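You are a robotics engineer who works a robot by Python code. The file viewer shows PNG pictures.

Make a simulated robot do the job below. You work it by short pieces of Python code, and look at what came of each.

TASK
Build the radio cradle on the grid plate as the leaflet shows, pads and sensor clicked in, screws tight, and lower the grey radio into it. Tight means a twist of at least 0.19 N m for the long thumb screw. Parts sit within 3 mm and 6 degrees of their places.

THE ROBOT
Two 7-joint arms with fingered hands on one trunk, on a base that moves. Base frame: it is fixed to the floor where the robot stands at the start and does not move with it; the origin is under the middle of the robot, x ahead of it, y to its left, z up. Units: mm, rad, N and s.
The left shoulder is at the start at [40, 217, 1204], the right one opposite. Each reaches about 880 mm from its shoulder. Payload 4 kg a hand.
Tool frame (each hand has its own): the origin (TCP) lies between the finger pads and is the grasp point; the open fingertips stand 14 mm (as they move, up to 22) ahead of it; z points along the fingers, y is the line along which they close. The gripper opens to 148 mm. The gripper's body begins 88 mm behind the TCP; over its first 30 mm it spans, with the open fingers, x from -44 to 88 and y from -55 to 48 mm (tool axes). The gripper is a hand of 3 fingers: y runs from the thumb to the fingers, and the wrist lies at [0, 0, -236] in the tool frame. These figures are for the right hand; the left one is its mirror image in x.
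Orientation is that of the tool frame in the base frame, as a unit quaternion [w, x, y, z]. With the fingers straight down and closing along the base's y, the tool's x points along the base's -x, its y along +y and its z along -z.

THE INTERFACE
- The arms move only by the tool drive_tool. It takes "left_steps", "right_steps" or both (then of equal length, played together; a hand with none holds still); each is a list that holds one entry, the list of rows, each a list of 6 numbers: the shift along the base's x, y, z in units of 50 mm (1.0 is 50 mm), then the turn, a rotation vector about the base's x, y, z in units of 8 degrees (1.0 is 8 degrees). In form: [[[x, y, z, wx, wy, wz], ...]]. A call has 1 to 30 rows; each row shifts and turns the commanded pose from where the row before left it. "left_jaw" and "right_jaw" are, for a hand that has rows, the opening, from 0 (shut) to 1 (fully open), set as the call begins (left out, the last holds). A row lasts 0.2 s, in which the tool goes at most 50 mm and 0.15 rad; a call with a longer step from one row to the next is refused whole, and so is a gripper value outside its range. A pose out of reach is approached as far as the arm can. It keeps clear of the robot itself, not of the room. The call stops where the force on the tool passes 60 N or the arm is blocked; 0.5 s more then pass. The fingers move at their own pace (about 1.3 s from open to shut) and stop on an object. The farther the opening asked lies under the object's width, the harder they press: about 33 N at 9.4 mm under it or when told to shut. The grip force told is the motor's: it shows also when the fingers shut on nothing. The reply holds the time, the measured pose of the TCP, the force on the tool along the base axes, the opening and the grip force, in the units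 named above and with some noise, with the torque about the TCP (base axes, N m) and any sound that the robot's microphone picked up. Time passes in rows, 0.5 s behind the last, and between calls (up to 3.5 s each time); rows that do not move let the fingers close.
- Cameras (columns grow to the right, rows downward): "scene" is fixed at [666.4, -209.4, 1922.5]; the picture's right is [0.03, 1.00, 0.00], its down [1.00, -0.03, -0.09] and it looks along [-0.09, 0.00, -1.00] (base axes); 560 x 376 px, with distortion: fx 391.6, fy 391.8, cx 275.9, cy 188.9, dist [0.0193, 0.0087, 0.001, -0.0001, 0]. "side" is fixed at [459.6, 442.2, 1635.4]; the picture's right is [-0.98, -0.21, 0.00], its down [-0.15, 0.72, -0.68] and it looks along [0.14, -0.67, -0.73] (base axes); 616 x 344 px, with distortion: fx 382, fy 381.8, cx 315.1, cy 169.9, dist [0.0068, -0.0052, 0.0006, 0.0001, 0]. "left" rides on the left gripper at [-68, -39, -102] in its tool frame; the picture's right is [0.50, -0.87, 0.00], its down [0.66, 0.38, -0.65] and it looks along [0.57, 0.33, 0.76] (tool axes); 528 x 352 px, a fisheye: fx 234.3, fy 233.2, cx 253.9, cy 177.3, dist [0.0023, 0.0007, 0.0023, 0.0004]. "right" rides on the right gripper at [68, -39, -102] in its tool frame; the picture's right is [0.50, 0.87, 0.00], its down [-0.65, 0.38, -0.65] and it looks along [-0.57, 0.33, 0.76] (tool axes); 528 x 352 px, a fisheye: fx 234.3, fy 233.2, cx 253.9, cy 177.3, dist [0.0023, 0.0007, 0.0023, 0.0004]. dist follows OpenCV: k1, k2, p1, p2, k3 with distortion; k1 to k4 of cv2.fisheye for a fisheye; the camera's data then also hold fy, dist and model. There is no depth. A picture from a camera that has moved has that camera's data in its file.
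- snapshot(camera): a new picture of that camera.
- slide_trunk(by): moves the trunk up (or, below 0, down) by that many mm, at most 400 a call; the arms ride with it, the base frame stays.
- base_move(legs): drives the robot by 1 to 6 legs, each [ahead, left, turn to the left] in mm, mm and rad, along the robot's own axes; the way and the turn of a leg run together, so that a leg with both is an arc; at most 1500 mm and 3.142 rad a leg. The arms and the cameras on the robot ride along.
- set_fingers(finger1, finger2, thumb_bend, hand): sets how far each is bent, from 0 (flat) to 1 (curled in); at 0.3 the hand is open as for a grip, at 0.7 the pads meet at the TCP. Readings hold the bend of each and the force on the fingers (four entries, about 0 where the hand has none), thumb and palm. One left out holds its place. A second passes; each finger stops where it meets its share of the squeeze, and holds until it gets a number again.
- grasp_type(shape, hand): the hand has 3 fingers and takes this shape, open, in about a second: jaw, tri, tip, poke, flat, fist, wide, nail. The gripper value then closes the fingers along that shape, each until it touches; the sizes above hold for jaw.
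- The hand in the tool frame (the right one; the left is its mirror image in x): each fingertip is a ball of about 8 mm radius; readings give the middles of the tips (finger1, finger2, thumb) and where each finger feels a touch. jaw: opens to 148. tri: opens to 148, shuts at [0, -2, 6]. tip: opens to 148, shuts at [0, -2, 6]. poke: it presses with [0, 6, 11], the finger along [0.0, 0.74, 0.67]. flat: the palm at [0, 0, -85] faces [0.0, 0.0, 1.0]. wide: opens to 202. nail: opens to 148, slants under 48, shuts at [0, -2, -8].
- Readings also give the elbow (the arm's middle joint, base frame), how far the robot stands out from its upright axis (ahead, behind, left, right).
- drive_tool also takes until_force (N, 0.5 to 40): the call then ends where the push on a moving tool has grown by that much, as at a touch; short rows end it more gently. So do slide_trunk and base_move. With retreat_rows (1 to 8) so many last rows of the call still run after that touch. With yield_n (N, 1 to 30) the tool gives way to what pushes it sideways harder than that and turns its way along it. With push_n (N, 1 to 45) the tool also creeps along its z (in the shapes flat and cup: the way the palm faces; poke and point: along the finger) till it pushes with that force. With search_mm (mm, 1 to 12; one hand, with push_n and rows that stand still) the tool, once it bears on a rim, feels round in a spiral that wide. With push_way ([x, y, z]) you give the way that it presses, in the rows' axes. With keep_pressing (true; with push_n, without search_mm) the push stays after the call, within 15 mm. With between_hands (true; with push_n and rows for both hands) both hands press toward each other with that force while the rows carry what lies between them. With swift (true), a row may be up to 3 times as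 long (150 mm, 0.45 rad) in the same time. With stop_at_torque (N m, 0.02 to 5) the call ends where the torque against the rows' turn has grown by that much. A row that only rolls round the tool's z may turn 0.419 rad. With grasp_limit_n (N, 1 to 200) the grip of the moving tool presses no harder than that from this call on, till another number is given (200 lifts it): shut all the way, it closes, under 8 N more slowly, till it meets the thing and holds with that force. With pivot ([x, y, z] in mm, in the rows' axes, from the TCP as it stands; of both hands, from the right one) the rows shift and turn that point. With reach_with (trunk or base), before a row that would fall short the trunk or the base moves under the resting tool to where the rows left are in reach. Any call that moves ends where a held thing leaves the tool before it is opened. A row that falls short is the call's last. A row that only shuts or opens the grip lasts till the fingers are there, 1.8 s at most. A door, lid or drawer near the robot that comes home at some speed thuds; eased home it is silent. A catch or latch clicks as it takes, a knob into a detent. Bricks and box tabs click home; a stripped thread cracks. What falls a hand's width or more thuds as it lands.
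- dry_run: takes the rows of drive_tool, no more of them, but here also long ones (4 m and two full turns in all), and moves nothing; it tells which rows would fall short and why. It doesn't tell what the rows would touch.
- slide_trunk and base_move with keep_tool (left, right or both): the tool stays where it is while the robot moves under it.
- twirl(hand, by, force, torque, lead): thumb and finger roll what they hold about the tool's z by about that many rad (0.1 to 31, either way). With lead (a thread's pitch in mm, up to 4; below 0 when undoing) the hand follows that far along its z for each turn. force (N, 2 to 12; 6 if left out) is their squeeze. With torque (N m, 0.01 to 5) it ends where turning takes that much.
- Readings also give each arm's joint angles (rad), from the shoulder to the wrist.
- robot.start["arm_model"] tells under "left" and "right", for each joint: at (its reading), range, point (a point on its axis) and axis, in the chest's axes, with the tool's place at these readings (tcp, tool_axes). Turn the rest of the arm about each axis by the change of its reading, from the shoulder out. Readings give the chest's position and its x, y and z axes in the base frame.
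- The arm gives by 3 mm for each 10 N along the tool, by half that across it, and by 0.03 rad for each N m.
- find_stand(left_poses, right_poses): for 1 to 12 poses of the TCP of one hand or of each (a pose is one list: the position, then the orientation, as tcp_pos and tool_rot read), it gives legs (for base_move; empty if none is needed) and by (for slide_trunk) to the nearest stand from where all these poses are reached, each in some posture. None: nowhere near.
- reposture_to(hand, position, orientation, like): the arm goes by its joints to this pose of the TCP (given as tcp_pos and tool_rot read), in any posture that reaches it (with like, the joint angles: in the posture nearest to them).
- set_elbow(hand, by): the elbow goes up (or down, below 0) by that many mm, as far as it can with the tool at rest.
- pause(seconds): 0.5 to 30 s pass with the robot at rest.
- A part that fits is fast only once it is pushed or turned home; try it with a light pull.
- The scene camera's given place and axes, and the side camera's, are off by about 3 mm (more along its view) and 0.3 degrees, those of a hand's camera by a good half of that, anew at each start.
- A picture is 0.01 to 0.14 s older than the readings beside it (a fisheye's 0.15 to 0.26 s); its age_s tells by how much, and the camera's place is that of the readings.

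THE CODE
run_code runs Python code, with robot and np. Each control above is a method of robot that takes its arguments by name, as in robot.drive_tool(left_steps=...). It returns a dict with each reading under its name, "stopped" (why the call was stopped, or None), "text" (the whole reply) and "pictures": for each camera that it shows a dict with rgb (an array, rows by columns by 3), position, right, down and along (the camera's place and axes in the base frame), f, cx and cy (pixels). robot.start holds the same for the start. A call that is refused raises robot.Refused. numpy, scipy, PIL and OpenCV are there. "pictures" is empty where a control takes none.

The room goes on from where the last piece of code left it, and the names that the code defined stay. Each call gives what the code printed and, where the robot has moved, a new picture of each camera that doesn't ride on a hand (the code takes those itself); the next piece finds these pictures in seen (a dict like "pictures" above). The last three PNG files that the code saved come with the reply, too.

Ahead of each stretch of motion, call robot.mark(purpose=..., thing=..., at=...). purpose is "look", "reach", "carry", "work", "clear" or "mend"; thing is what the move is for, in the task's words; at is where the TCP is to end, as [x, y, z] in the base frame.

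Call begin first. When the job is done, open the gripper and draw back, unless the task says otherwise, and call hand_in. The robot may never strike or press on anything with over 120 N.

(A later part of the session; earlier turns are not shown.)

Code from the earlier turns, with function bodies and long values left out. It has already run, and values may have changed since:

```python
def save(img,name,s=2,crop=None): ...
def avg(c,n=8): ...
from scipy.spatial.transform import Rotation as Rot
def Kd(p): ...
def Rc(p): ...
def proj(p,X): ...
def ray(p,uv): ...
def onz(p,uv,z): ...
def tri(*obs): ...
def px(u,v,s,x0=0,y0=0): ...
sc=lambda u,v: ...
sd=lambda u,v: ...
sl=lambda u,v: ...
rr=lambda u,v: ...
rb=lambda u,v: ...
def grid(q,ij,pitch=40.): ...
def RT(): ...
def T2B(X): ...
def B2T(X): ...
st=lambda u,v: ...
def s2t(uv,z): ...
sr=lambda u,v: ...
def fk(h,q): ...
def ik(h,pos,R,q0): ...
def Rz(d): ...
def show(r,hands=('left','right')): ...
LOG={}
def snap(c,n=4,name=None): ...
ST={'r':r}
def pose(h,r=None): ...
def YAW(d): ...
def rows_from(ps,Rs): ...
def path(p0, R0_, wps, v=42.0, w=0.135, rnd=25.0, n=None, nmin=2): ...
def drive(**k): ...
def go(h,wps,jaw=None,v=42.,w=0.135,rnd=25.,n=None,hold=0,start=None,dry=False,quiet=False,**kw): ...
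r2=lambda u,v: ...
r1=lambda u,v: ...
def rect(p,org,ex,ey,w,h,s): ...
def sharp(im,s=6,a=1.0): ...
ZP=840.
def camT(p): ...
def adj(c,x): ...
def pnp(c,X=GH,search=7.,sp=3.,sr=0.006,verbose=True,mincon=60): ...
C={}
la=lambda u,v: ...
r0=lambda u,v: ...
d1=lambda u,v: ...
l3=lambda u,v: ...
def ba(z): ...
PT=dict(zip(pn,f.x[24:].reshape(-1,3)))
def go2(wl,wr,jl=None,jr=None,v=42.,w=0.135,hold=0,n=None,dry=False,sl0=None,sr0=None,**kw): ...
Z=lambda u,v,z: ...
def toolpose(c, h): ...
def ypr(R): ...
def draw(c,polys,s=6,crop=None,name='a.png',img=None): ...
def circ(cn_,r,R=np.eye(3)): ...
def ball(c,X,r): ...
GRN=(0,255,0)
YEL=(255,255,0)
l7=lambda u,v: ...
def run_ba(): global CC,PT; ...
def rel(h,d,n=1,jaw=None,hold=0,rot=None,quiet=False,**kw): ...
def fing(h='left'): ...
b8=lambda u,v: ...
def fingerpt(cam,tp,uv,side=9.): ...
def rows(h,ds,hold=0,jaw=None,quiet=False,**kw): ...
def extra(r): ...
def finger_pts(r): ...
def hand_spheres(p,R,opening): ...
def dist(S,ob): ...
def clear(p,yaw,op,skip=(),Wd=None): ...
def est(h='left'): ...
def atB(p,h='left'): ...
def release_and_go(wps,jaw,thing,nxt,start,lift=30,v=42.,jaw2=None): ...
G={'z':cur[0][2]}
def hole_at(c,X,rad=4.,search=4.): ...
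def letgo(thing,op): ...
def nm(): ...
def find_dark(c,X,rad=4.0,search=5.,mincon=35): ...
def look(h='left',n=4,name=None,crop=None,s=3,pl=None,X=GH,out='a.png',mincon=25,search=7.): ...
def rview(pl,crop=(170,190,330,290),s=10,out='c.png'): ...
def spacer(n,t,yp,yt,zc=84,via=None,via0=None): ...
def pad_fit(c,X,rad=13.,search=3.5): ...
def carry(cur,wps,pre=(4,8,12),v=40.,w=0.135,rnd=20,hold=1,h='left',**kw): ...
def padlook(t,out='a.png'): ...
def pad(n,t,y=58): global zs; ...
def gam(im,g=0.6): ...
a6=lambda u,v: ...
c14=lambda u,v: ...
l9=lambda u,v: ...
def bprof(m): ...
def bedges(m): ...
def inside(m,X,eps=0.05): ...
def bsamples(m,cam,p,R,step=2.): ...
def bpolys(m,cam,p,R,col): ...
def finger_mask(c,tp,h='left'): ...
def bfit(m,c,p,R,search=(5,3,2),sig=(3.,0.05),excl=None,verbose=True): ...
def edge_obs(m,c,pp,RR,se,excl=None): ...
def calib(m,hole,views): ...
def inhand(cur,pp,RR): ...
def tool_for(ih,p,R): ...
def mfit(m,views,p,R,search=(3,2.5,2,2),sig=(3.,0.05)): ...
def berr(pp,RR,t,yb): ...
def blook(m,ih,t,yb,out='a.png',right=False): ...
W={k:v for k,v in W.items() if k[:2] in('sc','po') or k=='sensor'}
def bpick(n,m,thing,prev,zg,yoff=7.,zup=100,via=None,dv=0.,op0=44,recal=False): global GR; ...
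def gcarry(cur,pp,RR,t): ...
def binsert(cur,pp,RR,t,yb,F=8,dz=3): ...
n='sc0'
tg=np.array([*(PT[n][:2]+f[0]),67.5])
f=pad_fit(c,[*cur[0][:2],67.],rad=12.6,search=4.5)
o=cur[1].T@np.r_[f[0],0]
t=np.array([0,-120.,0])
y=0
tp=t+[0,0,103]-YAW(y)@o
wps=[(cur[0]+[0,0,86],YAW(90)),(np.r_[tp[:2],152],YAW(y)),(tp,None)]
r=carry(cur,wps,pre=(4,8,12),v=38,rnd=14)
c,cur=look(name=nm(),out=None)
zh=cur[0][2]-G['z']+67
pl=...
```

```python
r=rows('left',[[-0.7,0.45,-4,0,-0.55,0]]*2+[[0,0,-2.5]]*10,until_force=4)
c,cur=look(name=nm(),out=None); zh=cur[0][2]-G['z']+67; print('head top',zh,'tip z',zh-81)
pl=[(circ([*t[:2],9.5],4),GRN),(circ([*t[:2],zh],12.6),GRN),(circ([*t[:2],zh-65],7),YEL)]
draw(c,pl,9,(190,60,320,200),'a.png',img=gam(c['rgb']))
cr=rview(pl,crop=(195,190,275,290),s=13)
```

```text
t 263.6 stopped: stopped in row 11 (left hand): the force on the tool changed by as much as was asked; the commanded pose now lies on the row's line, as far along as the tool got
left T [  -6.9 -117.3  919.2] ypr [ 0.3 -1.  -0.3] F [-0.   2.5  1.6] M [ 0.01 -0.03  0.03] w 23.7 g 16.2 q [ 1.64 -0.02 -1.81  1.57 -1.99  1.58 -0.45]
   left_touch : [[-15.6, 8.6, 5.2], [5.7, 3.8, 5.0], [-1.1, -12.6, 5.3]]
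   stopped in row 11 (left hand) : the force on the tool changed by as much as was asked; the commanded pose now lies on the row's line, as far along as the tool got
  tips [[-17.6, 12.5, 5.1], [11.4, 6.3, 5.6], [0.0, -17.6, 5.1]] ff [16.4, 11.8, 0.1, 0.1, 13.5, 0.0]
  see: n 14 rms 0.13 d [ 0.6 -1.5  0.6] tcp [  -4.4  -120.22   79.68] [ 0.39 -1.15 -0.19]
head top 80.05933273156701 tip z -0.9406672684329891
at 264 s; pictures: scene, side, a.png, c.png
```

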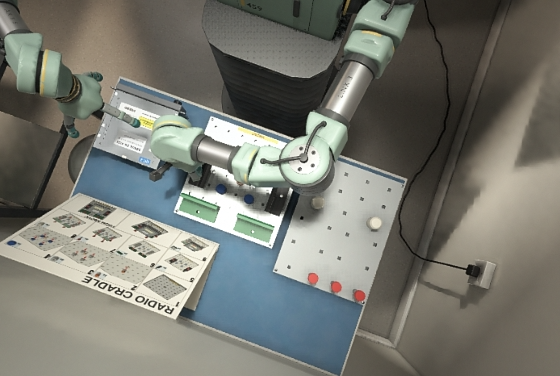

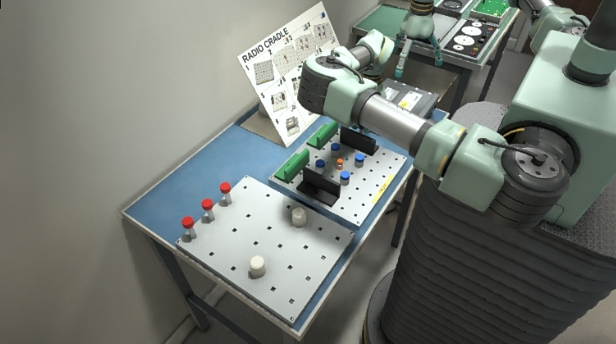

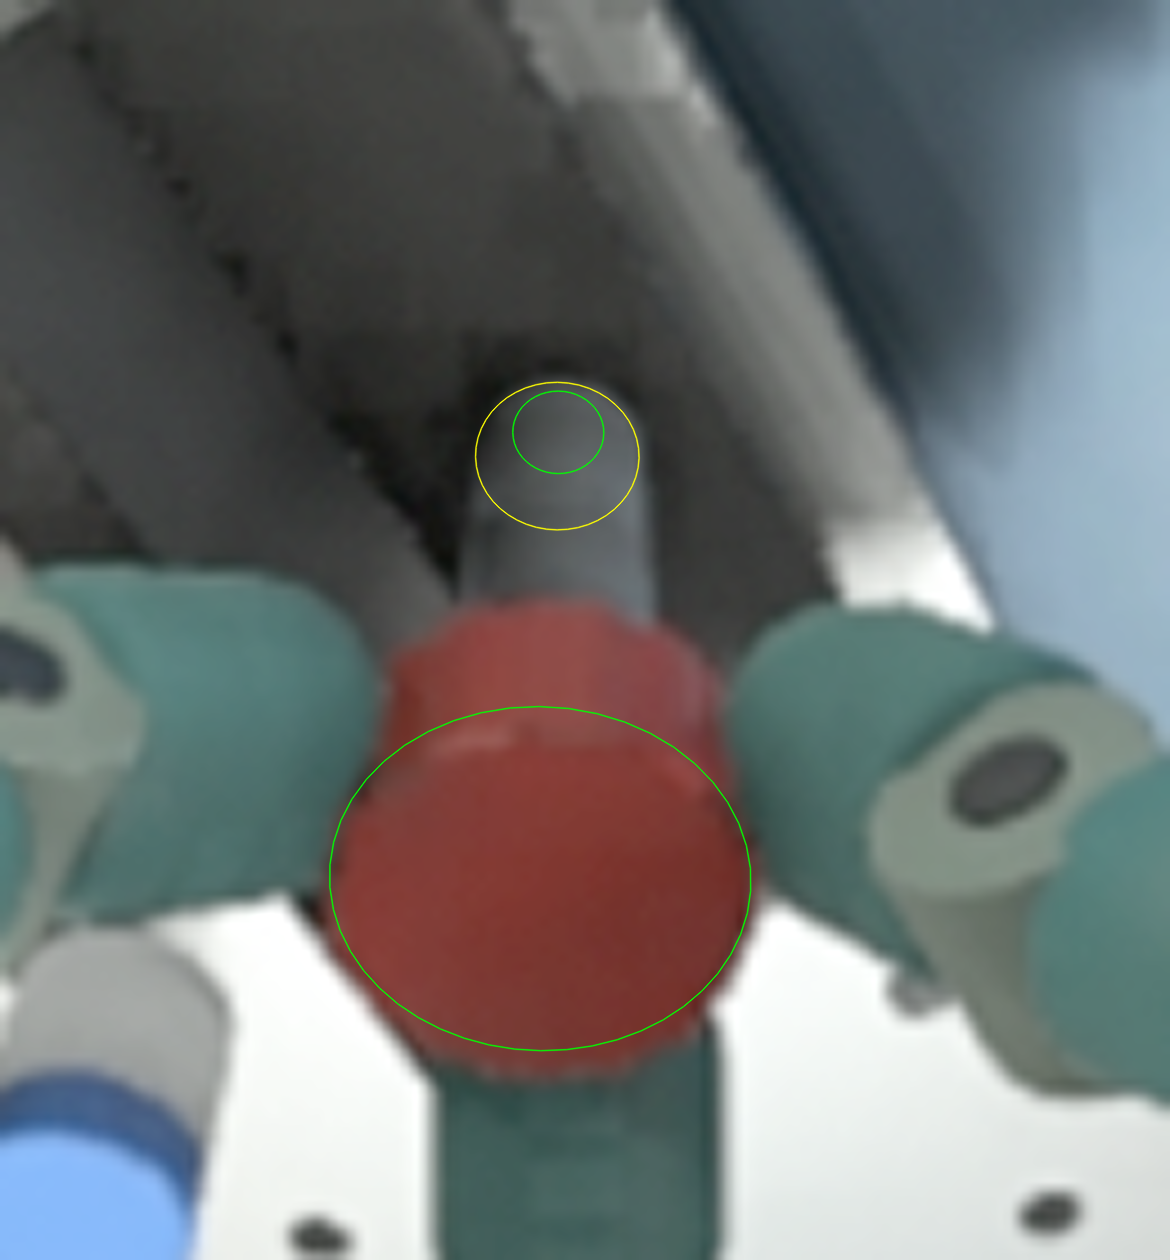

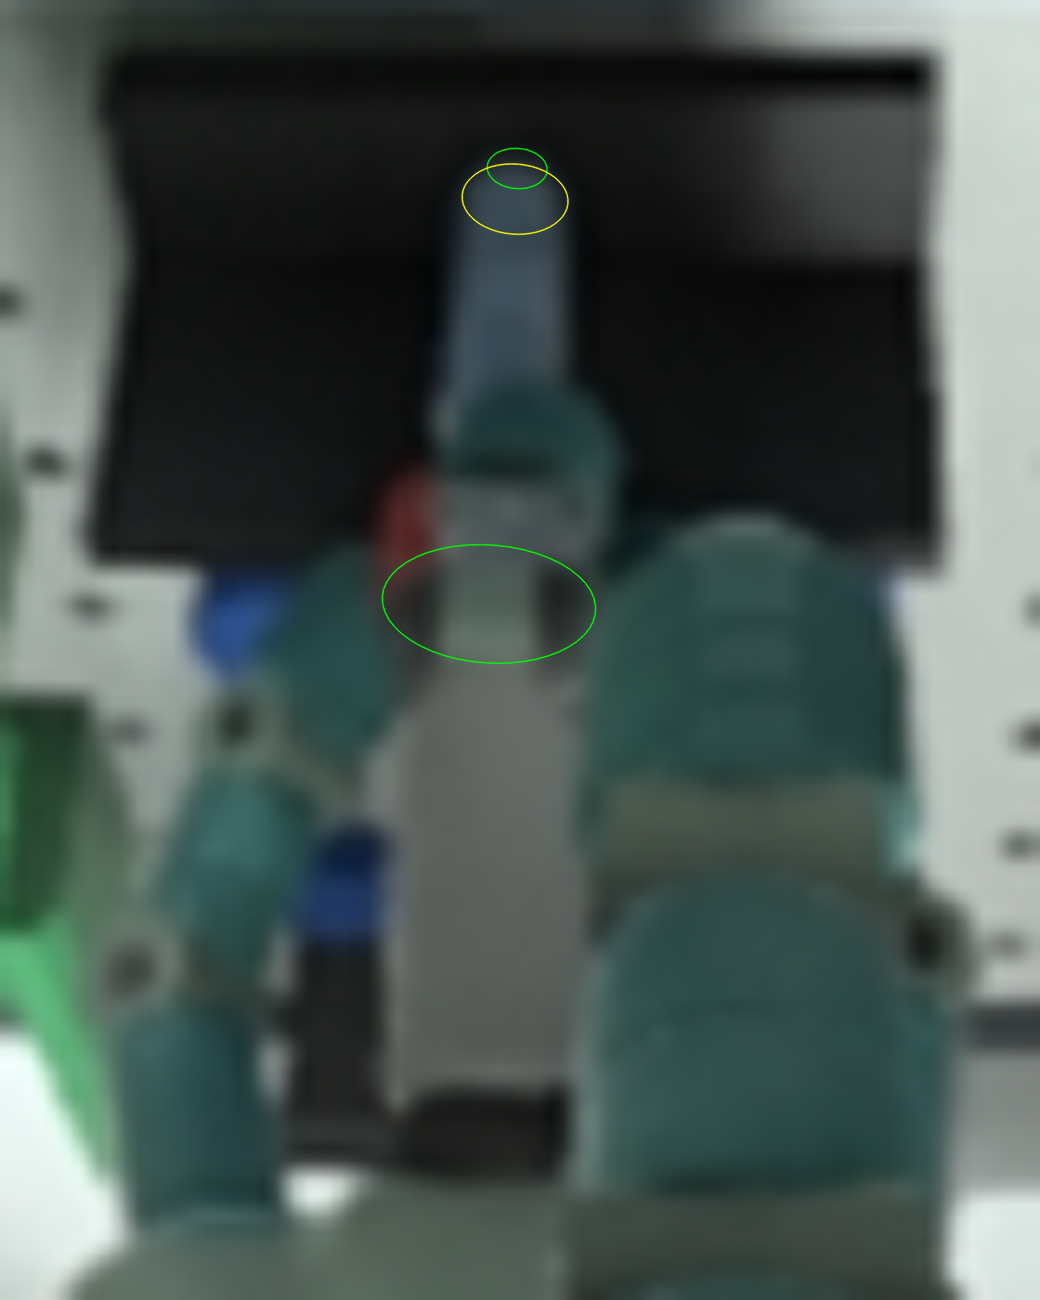

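```python
robot.mark(purpose='work',thing='thumb screw',at=atB([0,-120,75]))
r=rows('left',[[2.1,0.2,0.3,0.1,0.55,0]]*2,jaw=31/148)
def head_z(c,t,z0):
    # height of the head's top, taking the screw as upright on its hole
    best=None; z=z0
    for it in range(2):
        f=pad_fit(c,[t[0],t[1],z],rad=12.6,search=4.5); e=c['position']-np.array([t[0],t[1],z]); eh=e[:2]/np.linalg.norm(e[:2])
        z=z-(f[0]@eh)*e[2]/np.linalg.norm(e[:2])
    return round(z,2),round(float(f[0]@[-eh[1],eh[0]]),2),f[1],f[2]
def slook(t,z0,out='a.png'):
    c,cur=look(name=nm(),out=None); hz=head_z(c,t,z0); print('  head',hz)
    if out: draw(c,[(circ([*t[:2],hz[0]],12.6),GRN),(circ([*t[:2],9.5],7),YEL)],8,(180,60,330,210),out,img=gam(c['rgb']))
    return c,cur,hz[0]
c,cur,hz=slook(t,80,'b.png')
r=robot.twirl(hand='left',by=6.28,force=6,torque=0.25,lead=1.25); ST['r']=r; show(r,('left',)); extra(r); fing()
c,cur,hz=slook(t,hz-1)
```

```text
t 264.6 stopped: None
left T [  -1.7 -118.2  919.9] ypr [0.4 0.4 0. ] F [-2.3  0.9  1.4] M [0.03 0.   0.01] w 28.1 g 0.1 q [ 1.64 -0.03 -1.81  1.52 -1.96  1.59 -0.5 ]
   left_touch : [None, [10.2, 6.0, 6.7], None]
  tips [[-20.0, 11.8, 5.1], [15.9, 8.6, 6.0], [-0.1, -20.6, 4.9]] ff [0.0, 1.7, 0.0, 0.0, 0.1, 0.0]
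  see: n 14 rms 0.13 d [ 0.3 -2.   0.5] tcp [   0.27 -121.87   80.48] [0.43 0.38 0.11]
  head (np.float64(82.04), 0.1, np.float64(12.73), 22)
t 293.2 stopped: None
left T [  -1.4 -116.9  918. ] ypr [0.1 0.4 0.2] F [-0.1  0.4 -0.1] M [-0.01 -0.01 -0.03] w 30.5 g 0.0 q [ 1.7  -0.05 -1.91  1.52 -1.83  1.46 -0.47]
   left_mean force : [0.11, 0.32, -0.53]
   fingers rolled : 6.283
   strokes : 4
  tips [[-20.2, 12.4, 6.0], [19.9, 11.9, 6.0], [-0.2, -23.6, 5.6]] ff [0.1, 0.1, 0.0, 0.0, 0.0, 0.0]
  see: n 13 rms 0.11 d [ 1.6 -1.1  0.6] tcp [   1.42 -120.65   78.76] [0.27 0.26 0.05]
  head (np.float64(82.18), 0.25, np.float64(12.26), 32)
at 293 s; pictures: scene, side, b.png, a.png
```

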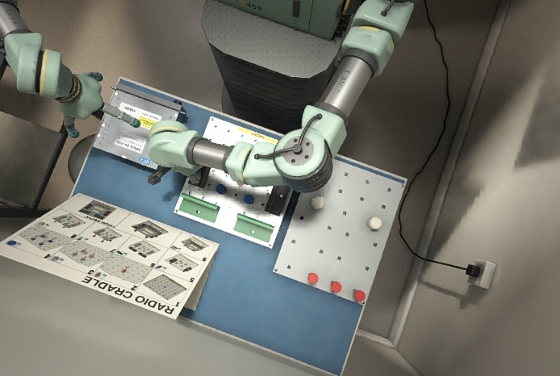

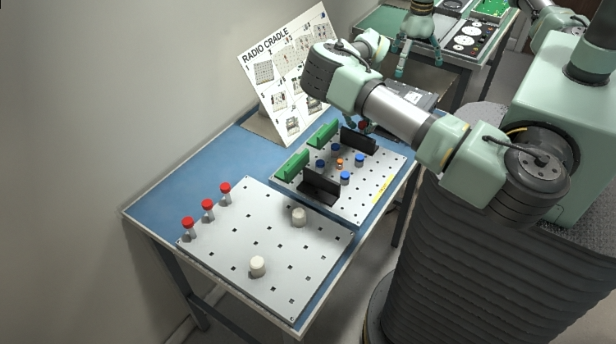

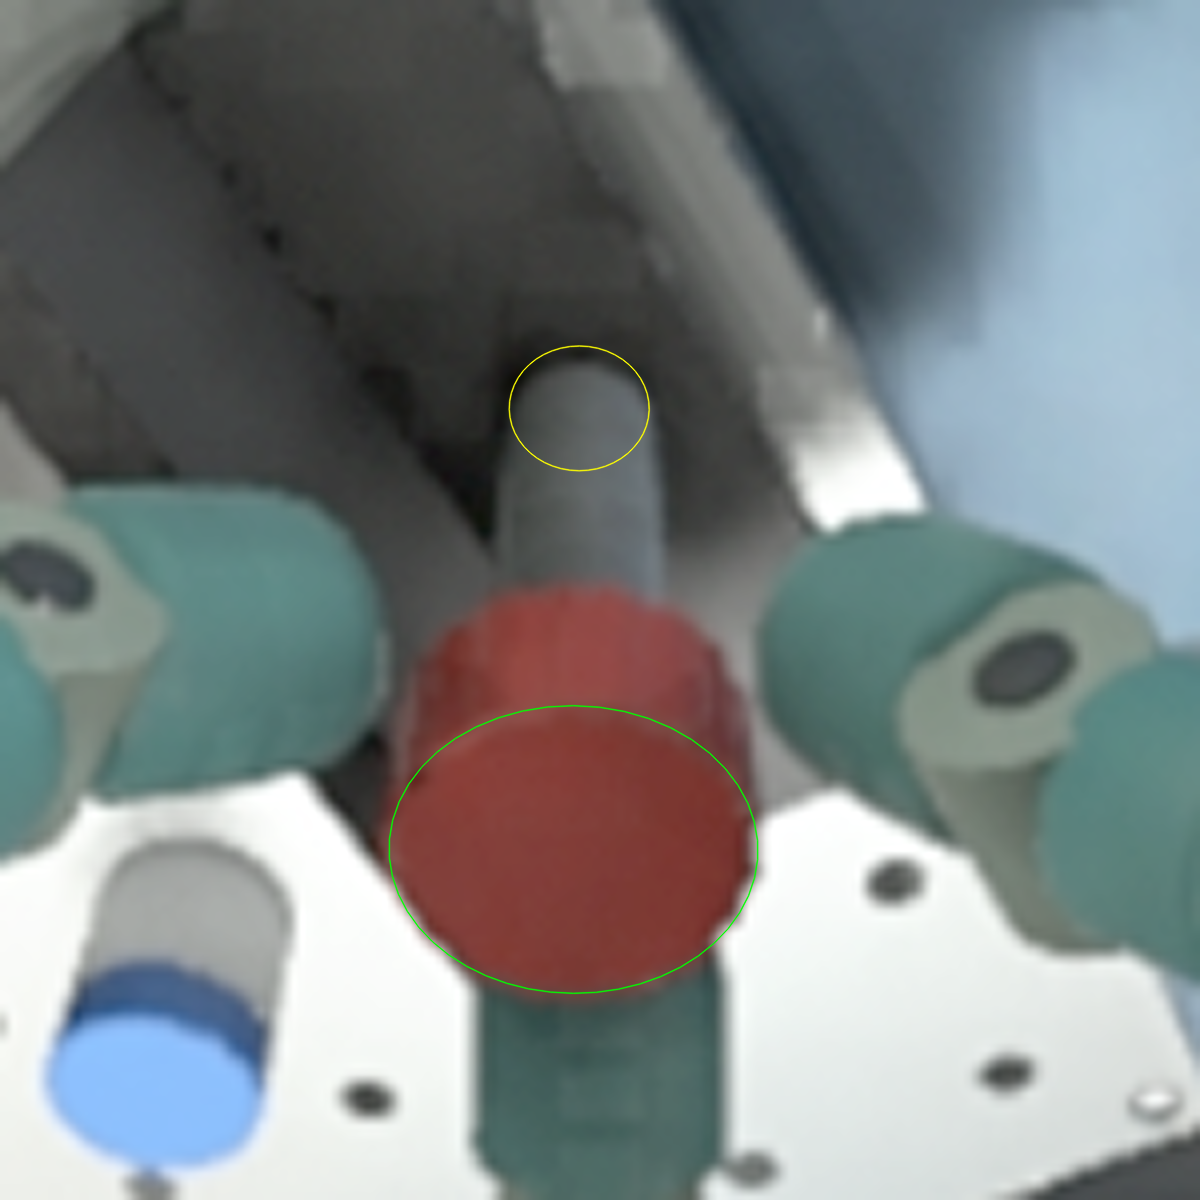

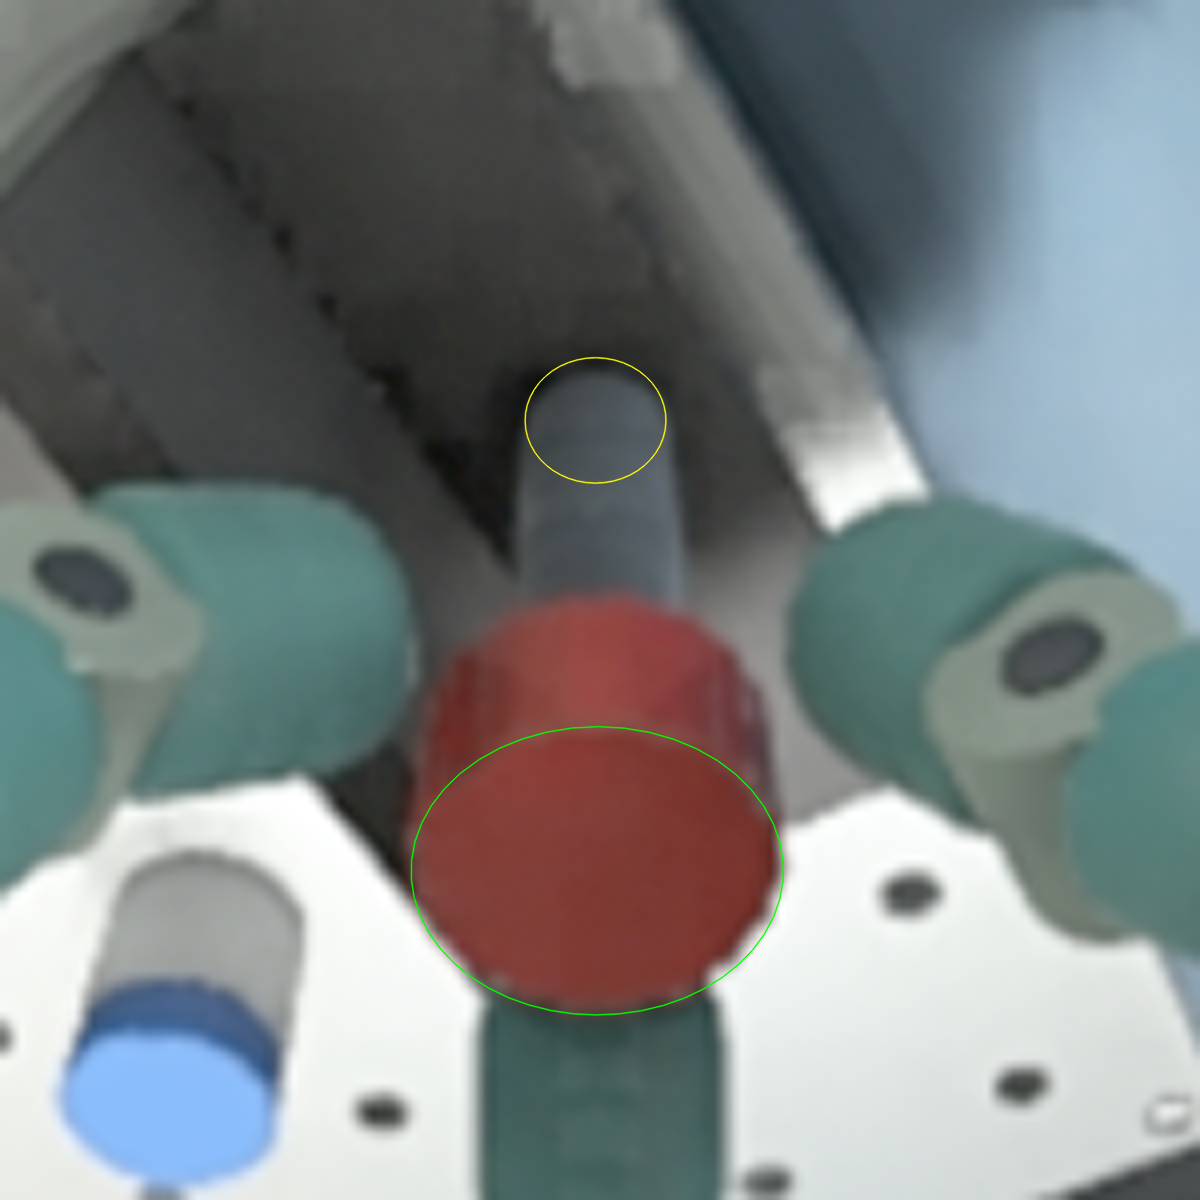

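```python
A=[];b=[];rot=[]
for n_,p in LOG.items():
    if n_[0]!='L' or n_ not in C or 'obs' not in C[n_] or len(C[n_]['obs'][0])<9: continue
    a0=toolpose(camT(p),'left'); a1=toolpose(C[n_],'left')
    A.append(np.c_[np.eye(3),a0[1][:,:2]]); b.append(a1[0]-a0[0]); rot.append(a0[1].T@Rot.from_matrix(a1[1]@a0[1].T).as_rotvec())
A=np.concatenate(A); b=np.concatenate(b); x=np.linalg.lstsq(A,b,rcond=None)[0]; print(len(b)//3,x,(A@x-b).reshape(-1,3).std(0),np.degrees(np.mean(rot,0)))
MOUNT=np.r_[x[3:],0]; OFFT=x[:3]
def truetcp(cur): return cur[0]-cur[1]@MOUNT
print('true tcp',truetcp(cur),'reading based',pose('left')[0]-[0,0,ZP]+OFFT)
print(ST['r']['text'][-900:])
```

```text
59 [ 1.39 -3.24  0.34 -1.23 -0.44] [0.64 0.81 0.65] [-0.03 -0.05 -0.14]
true tcp [   0.19 -120.22   78.77] reading based [   0.03 -120.15   78.34]
s: [1.705, -0.049, -1.913, 1.517, -1.829, 1.463, -0.469]
left_elbow: [553.7, -151.1, 1244.3]
right_tcp_pos: [391.3, -608.2, 1021.8]
right_tool_rot: [0.0, -0.327, 0.945, 0.004]
right_force: [0.1, -0.9, -0.2]
right_mean force: [-0.2, -0.18, 0.13]
right_torque: [0.03, -0.01, 0.02]
right_width: 147.9
right_gripper_force: 0.0
right_shape: jaw
right_bend: [0.3, 0.3, 0.3]
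right_finger forces: [0.0, 0.0, 0.1, 0.1, 0.0, 0.0]
right_fingertips: [[70.4, 42.1, 5.4], [-70.6, 41.4, 6.2], [0.3, -81.7, 6.3]]
right_joint angles: [1.658, 1.086, -1.492, 2.054, -2.162, 2.079, 0.792]
right_elbow: [142.8, -736.3, 1225.7]
trunk travel left (down, up): [-376.0, 130.0]
robot x, y, heading: [120.9, -157.9, -0.384]
stands out: [545.0, 276.0, 276.0, 597.0]
chest position: [123.7, -163.7, 1204.0]
chest axes: [[0.9277, -0.3733, -0.0044], [0.3733, 0.9277, 0.002], [0.0034, -0.0036, 1.0]]
fingers rolled: 6.283
strokes: 4
at 293 s; pictures: none, as the robot has not moved
```

```python
import inspect
c,cur,hz=slook((0,-120),82)
print('true',truetcp(cur))
cr=rview([],(120,150,380,330),5,'c.png')
p=snap('side',3); from PIL import Image
Image.fromarray(p['rgb']).resize((1232,688)).save('s.png')
print(W.keys()); print(PT)
```

```text
see: n 13 rms 0.11 d [ 1.6 -1.1  0.6] tcp [   1.42 -120.65   78.76] [0.27 0.27 0.05]
  head (np.float64(82.21), 0.15, np.float64(12.32), 28)
true [   0.19 -120.21   78.76]
dict_keys(['post0', 'post1', 'sc0', 'sc1', 'sc2', 'sc3', 'sensor', 'pad-40-40', 'pad-4040', 'pad40-40', 'pad4040', 'bkL', 'bkR', 'bkLf', 'bkRf'])
{'sensor': array([-15.3 , 299.54,  29.6 ]), 'sp0': array([-67.75, 206.13,  25.91]), 'sp1': array([-67.91, 269.04,  25.88]), 'sp2': array([-67.92, 331.99,  25.62]), 'sp3': array([-67.7 , 394.9 ,  25.72]), 'pad0': array([-117.54,  205.85,   11.31]), 'pad1': array([-117.38,  268.73,   10.63]), 'pad2': array([-117.34,  331.58,   10.99]), 'pad3': array([-117.83,  394.44,   11.05]), 'post0': array([-15.01, 218.99,  45.91]), 'post1': array([-14.9 , 378.59,  45.89]), 'bk0': array([ 38.08, 233.76,  11.93]), 'bk1': array([ 37.88, 365.42,  12.21]), 'gr0': array([105.76, 234.08,  12.45]), 'gr1': array([105.22, 365.37,  11.49]), 'sc0': array([173.99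, 206.  ,  66.86]), 'sc1': array([174.01, 268.84,  67.01]), 'sc2': array([174.09, 331.43,  66.73]), 'sc3': array([173.86, 394.24,  66.66])}
at 293 s; pictures: a.png, c.png, s.png
```

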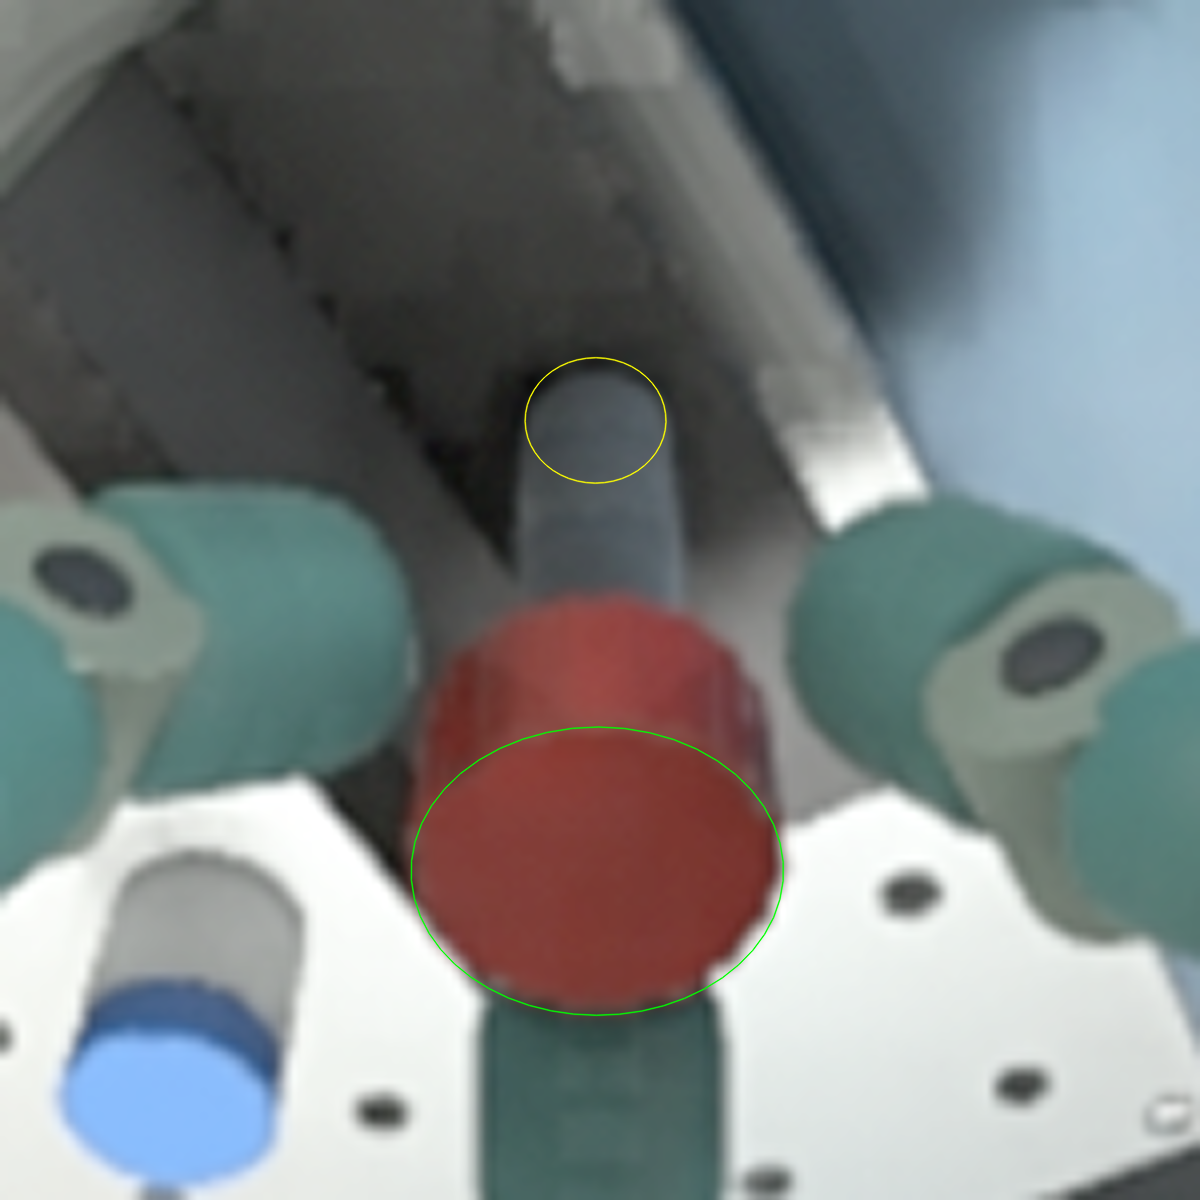

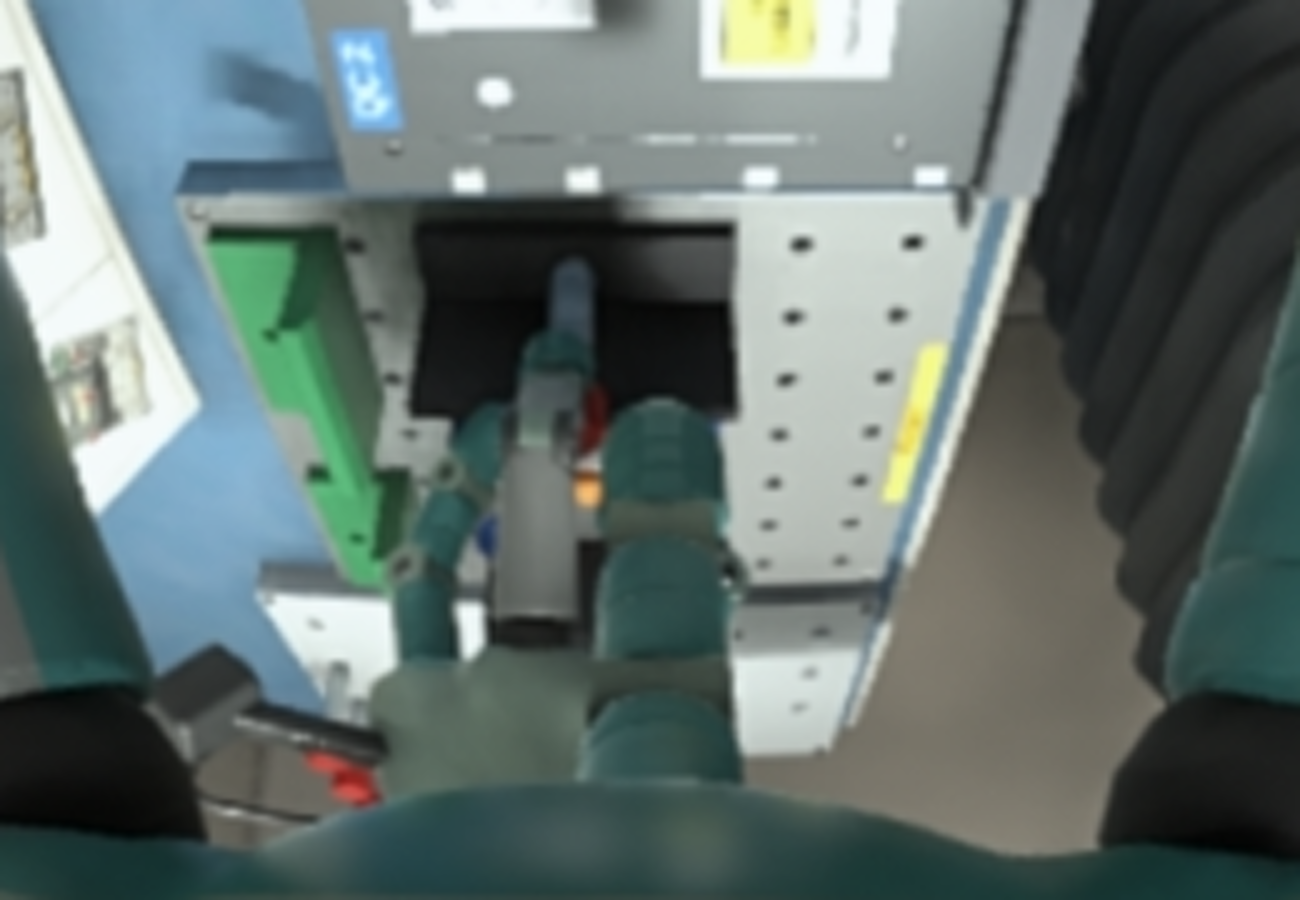

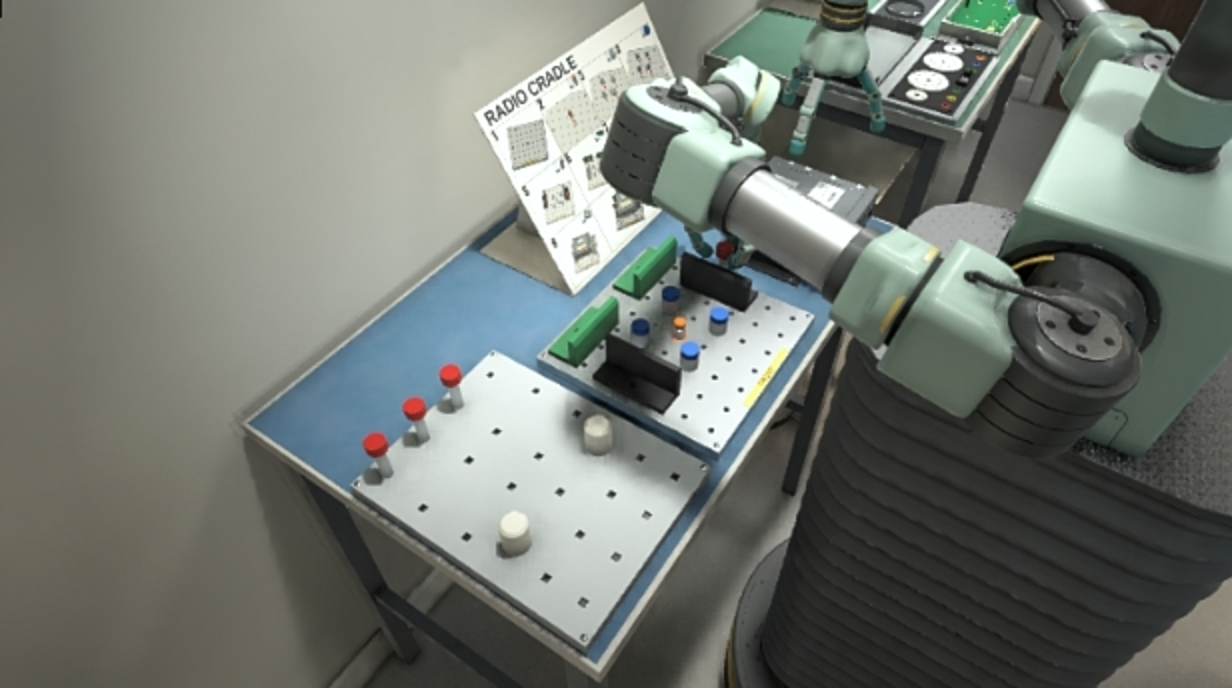

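```python
def rollrows(total,vmax=0.40,h='left'):
    # pure roll about the tool's axis; total>0 = yaw increasing (counter-clockwise from above)
    n=max(2,int(np.ceil(abs(total)/vmax))+1)
    vel=np.minimum(1,np.minimum((np.arange(n)+.8)/1.6,(n-np.arange(n)-.2)/1.6))
    while abs(total)*vel.max()/vel.sum()>vmax:
        n+=1; vel=np.minimum(1,np.minimum((np.arange(n)+.8)/1.6,(n-np.arange(n)-.2)/1.6))
    return [[0,0,0,0,0,float(total*x/vel.sum()/np.radians(8))] for x in vel]
rw=[[0,0,-1.3/50,0,0,0]]+rollrows(2.9)+rollrows(-4.9)
print(len(rw))
print(robot.dry_run(left_steps=[rw])['text'])
print(robot.start['arm_model']['left'])
```

```text
24
every row is in reach
left fingertips at the last pose, as now bent (base frame): [[496.0, -436.0, 911.0], [524.0, -408.0, 911.0], [485.0, -397.0, 911.0]]
{'at': [1.90119, 0.71192, -1.49592, 1.79577, -2.06472, 2.24641, -1.24826], 'range': [[-1.15192, 2.96706], [-0.40143, 2.56563], [-2.56563, 2.56563], [0.03491, 2.51327], [-2.86234, 2.86234], [-2.86234, 2.86234], [-3.00197, 3.00197]], 'point': [[34.7, 146.6, 1.0], [34.7, 216.7, 0.9], [113.1, 288.3, 28.2], [313.7, 432.6, 100.3], [375.6, 368.3, 129.3], [454.2, 201.8, 171.2], [454.6, 201.8, 116.2]], 'axis': [[0.0, -1.0, 0.0002], [-0.3285, 0.0001, 0.9445], [-0.7151, -0.6533, -0.2486], [0.3737, -0.0567, -0.9258], [-0.4162, 0.8817, -0.222], [0.2703, 0.8214, 0.5023], [-0.0078, 0.0, 1.0]], 'slides': [False, False, False, False, False, False, False], 'tcp': [456.1, 201.8, -64.5], 'tool_axes': [[-1.0, -0.0003, -0.0078], [-0.0003, 1.0, 0.0], [0.0078, 0.0, -1.0]]}
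at 293 s; pictures: scene, side
```

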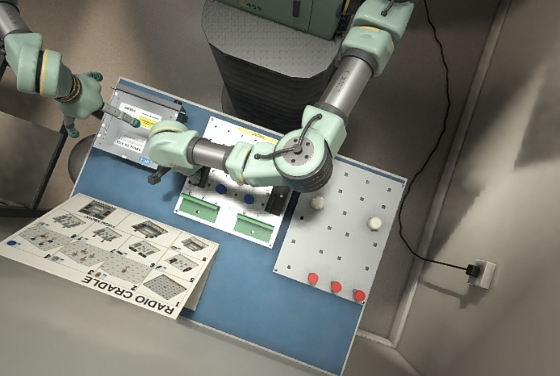

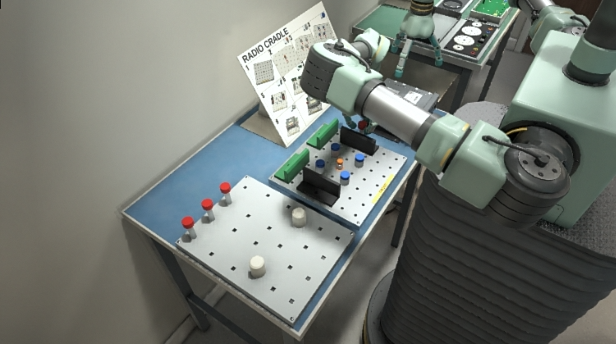

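```python
def q7(): return ST['r']['left_joint angles'][6]
def windback(q=2.35,dz=0.,op=34):
    rw=[[0,0,dz/50.,0,0,0]]+rollrows(q-q7())
    r=drive(left_steps=[rw],left_jaw=op/148); show(r,('left',)); return r
def stroke(q=-2.45,lim=5,tq=0.12,vmax=0.40):
    rw=[[0.]*6]+rollrows(q-q7(),vmax)
    r=drive(left_steps=[rw],left_jaw=0.,grasp_limit_n=lim,stop_at_torque=tq); show(r,('left',)); extra(r); fing(); return r
robot.mark(purpose='work',thing='thumb screw',at=atB([0,-120,77.5]))
r=windback(dz=-1.3)
c,cur=look(name=nm(),out='a.png',s=2); print(truetcp(cur), pose('left')[0]-[0,0,ZP]+OFFT)
```

```text
t 295.9 stopped: None
left T [  -2.  -116.5  916.8] ypr [161.8  -0.2  -0.2] F [-0.2  0.7 -0.3] M [0.01 0.01 0.03] w 34.4 g 0.2 q [ 1.54 -0.   -1.7   1.53 -2.13  1.73  2.27]
  see: n 6 rms 0.2 d [-1.7  0.1  0.1] tcp [  -0.82 -118.34   77.86] [161.59  -0.09  -0.51]
[   0.2  -119.15   77.87] [  -0.56 -119.73   77.14]
at 296 s; pictures: scene, side, a.png
```

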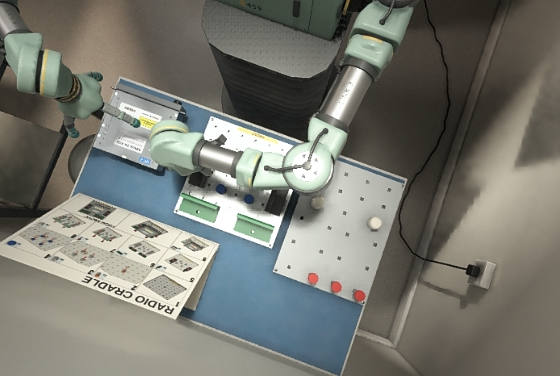

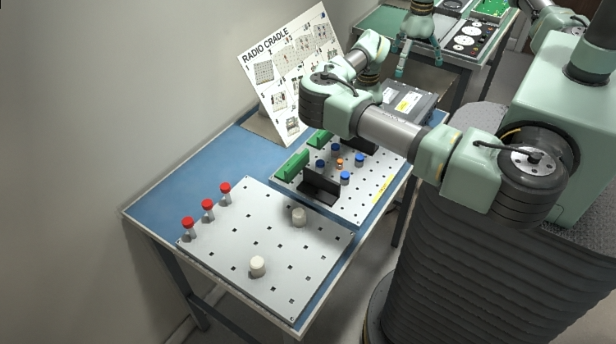

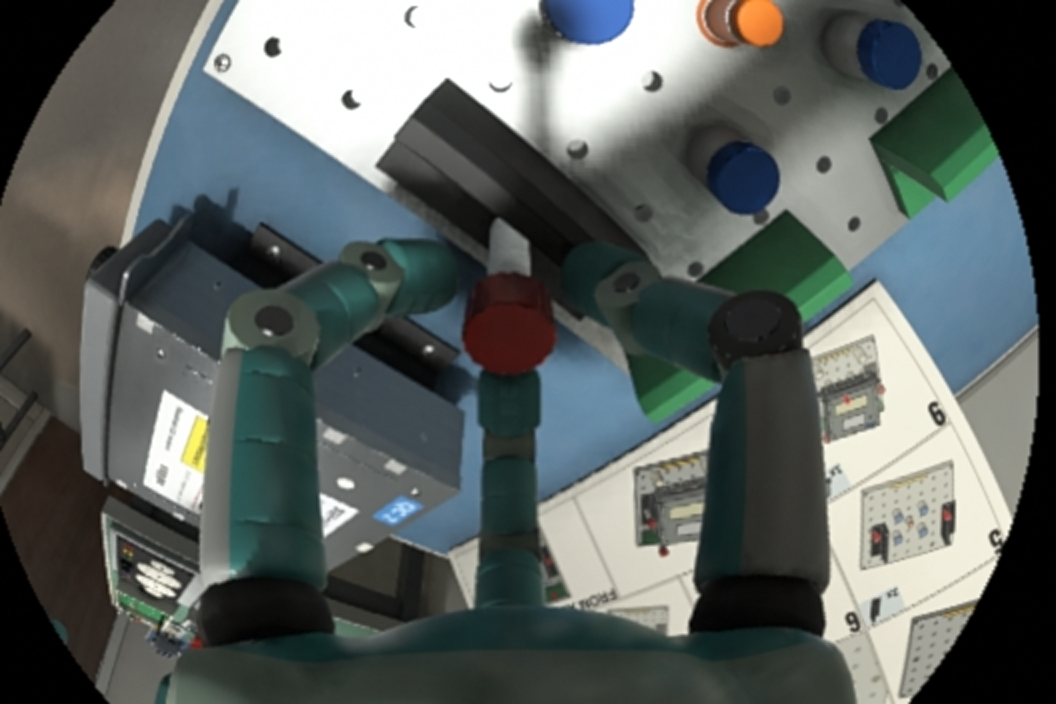

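```python
LOG['RS1']=LOG[list(LOG)[-1]]; C['RS1']=c
r=stroke()
c,cur,hz=slook((0,-120),81.3); print(truetcp(cur))
```

```text
t 299.8 stopped: None
left T [  -2.5 -117.6  916.6] ypr [-108.2   -0.2    0.6] F [-0.8  1.6 -0.3] M [0.01 0.02 0.06] w 21.7 g 5.0 q [ 1.78 -0.09 -2.02  1.52 -1.7   1.34 -2.32]
   left_touch : [[-10.8, 7.8, 4.6], [10.6, 6.3, 6.4], [1.2, -11.8, 6.4]]
  tips [[-16.8, 9.9, 4.3], [15.7, 9.6, 6.5], [0.4, -17.5, 6.9]] ff [3.0, 5.4, 0.0, 0.0, 4.5, 0.1]
  see: n 14 rms 0.15 d [-0.8 -3.5 -0.6] tcp [  -1.44 -120.72   76.79] [-107.69   -0.23    0.46]
  head (np.float64(80.9), 0.28, np.float64(12.66), 15)
[  -0.64 -119.69   76.8 ]
at 300 s; pictures: scene, side, a.png
```

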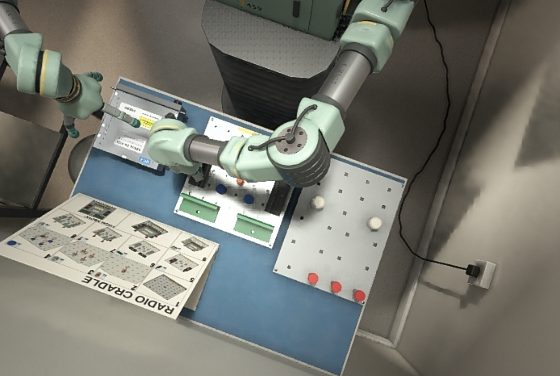

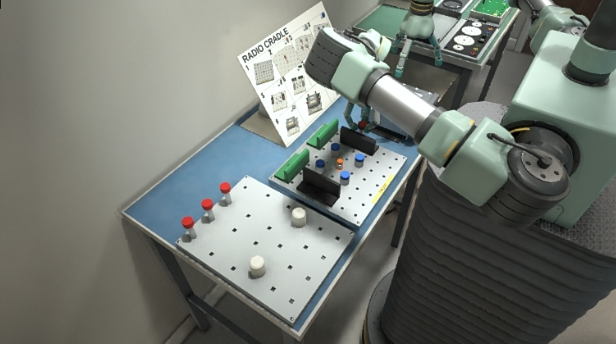

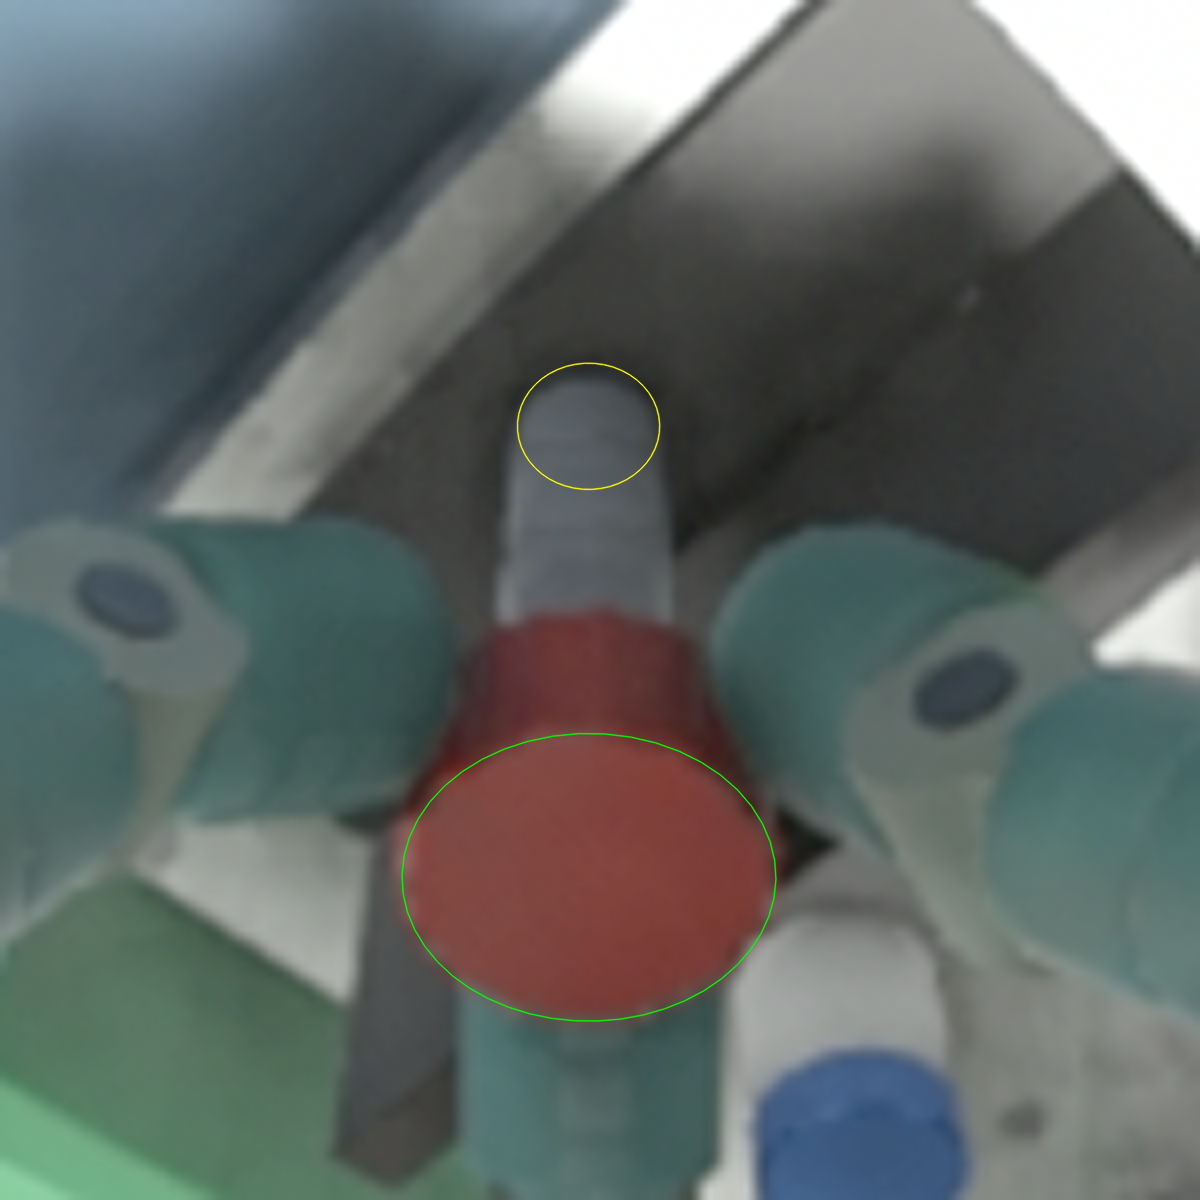

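```python
def rundown(n,t,z0):
    for k in range(n):
        windback(); r=stroke()
        if r['stopped']: break
    return slook(t,z0)
c,cur,hz=rundown(2,(0,-120),79); print(truetcp(cur))
```

```text
t 304.1 stopped: None
left T [  -2.4 -117.6  916.7] ypr [159.1  -0.2   0. ] F [-1.   0.3 -0.3] M [-0.01  0.03  0.  ] w 34.4 g 0.0 q [ 1.56 -0.01 -1.72  1.53 -2.11  1.7   2.24]
t 308.7 stopped: None
left T [  -2.8 -118.5  915.5] ypr [-109.2   -0.2    0.5] F [ 0.5  0.7 -0.7] M [0.01 0.03 0.03] w 20.8 g 4.6 q [ 1.78 -0.09 -2.02  1.52 -1.7   1.33 -2.34]
   left_touch : [[-11.3, 6.5, 5.2], [12.4, 6.5, 5.6], [0.1, -11.9, 6.3]]
  tips [[-16.2, 8.6, 5.6], [16.7, 10.1, 6.3], [-0.1, -18.0, 6.3]] ff [3.6, 4.9, 0.1, 0.0, 4.7, 0.1]
t 313.4 stopped: None
left T [  -1.7 -116.2  916.5] ypr [159.1  -0.1  -0.2] F [ 0.4  0.1 -0.4] M [0.01 0.01 0.  ] w 35.3 g 0.1 q [ 1.56 -0.01 -1.72  1.52 -2.09  1.7   2.24]
t 317.5 stopped: None
left T [  -1.6 -118.2  916.7] ypr [-109.    -0.2    0.6] F [-1.6  0.9 -0.3] M [0.02 0.05 0.04] w 22.8 g 3.3 q [ 1.78 -0.09 -2.03  1.52 -1.69  1.33 -2.34]
   left_touch : [[-11.1, 6.0, 4.1], [12.3, 5.3, 6.2], [1.0, -12.2, 5.7]]
  tips [[-15.7, 9.1, 5.1], [17.3, 9.0, 6.2], [0.0, -18.7, 5.3]] ff [2.4, 3.1, 0.0, 0.0, 3.0, 0.0]
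  see: n 14 rms 0.19 d [-1.  -2.9 -0.1] tcp [  -0.58 -121.32   76.23] [-108.52   -0.23    0.43]
  head (np.float64(79.79), -0.22, np.float64(12.61), 24)
[   0.23 -120.3    76.24]
at 318 s; pictures: scene, side, a.png
```

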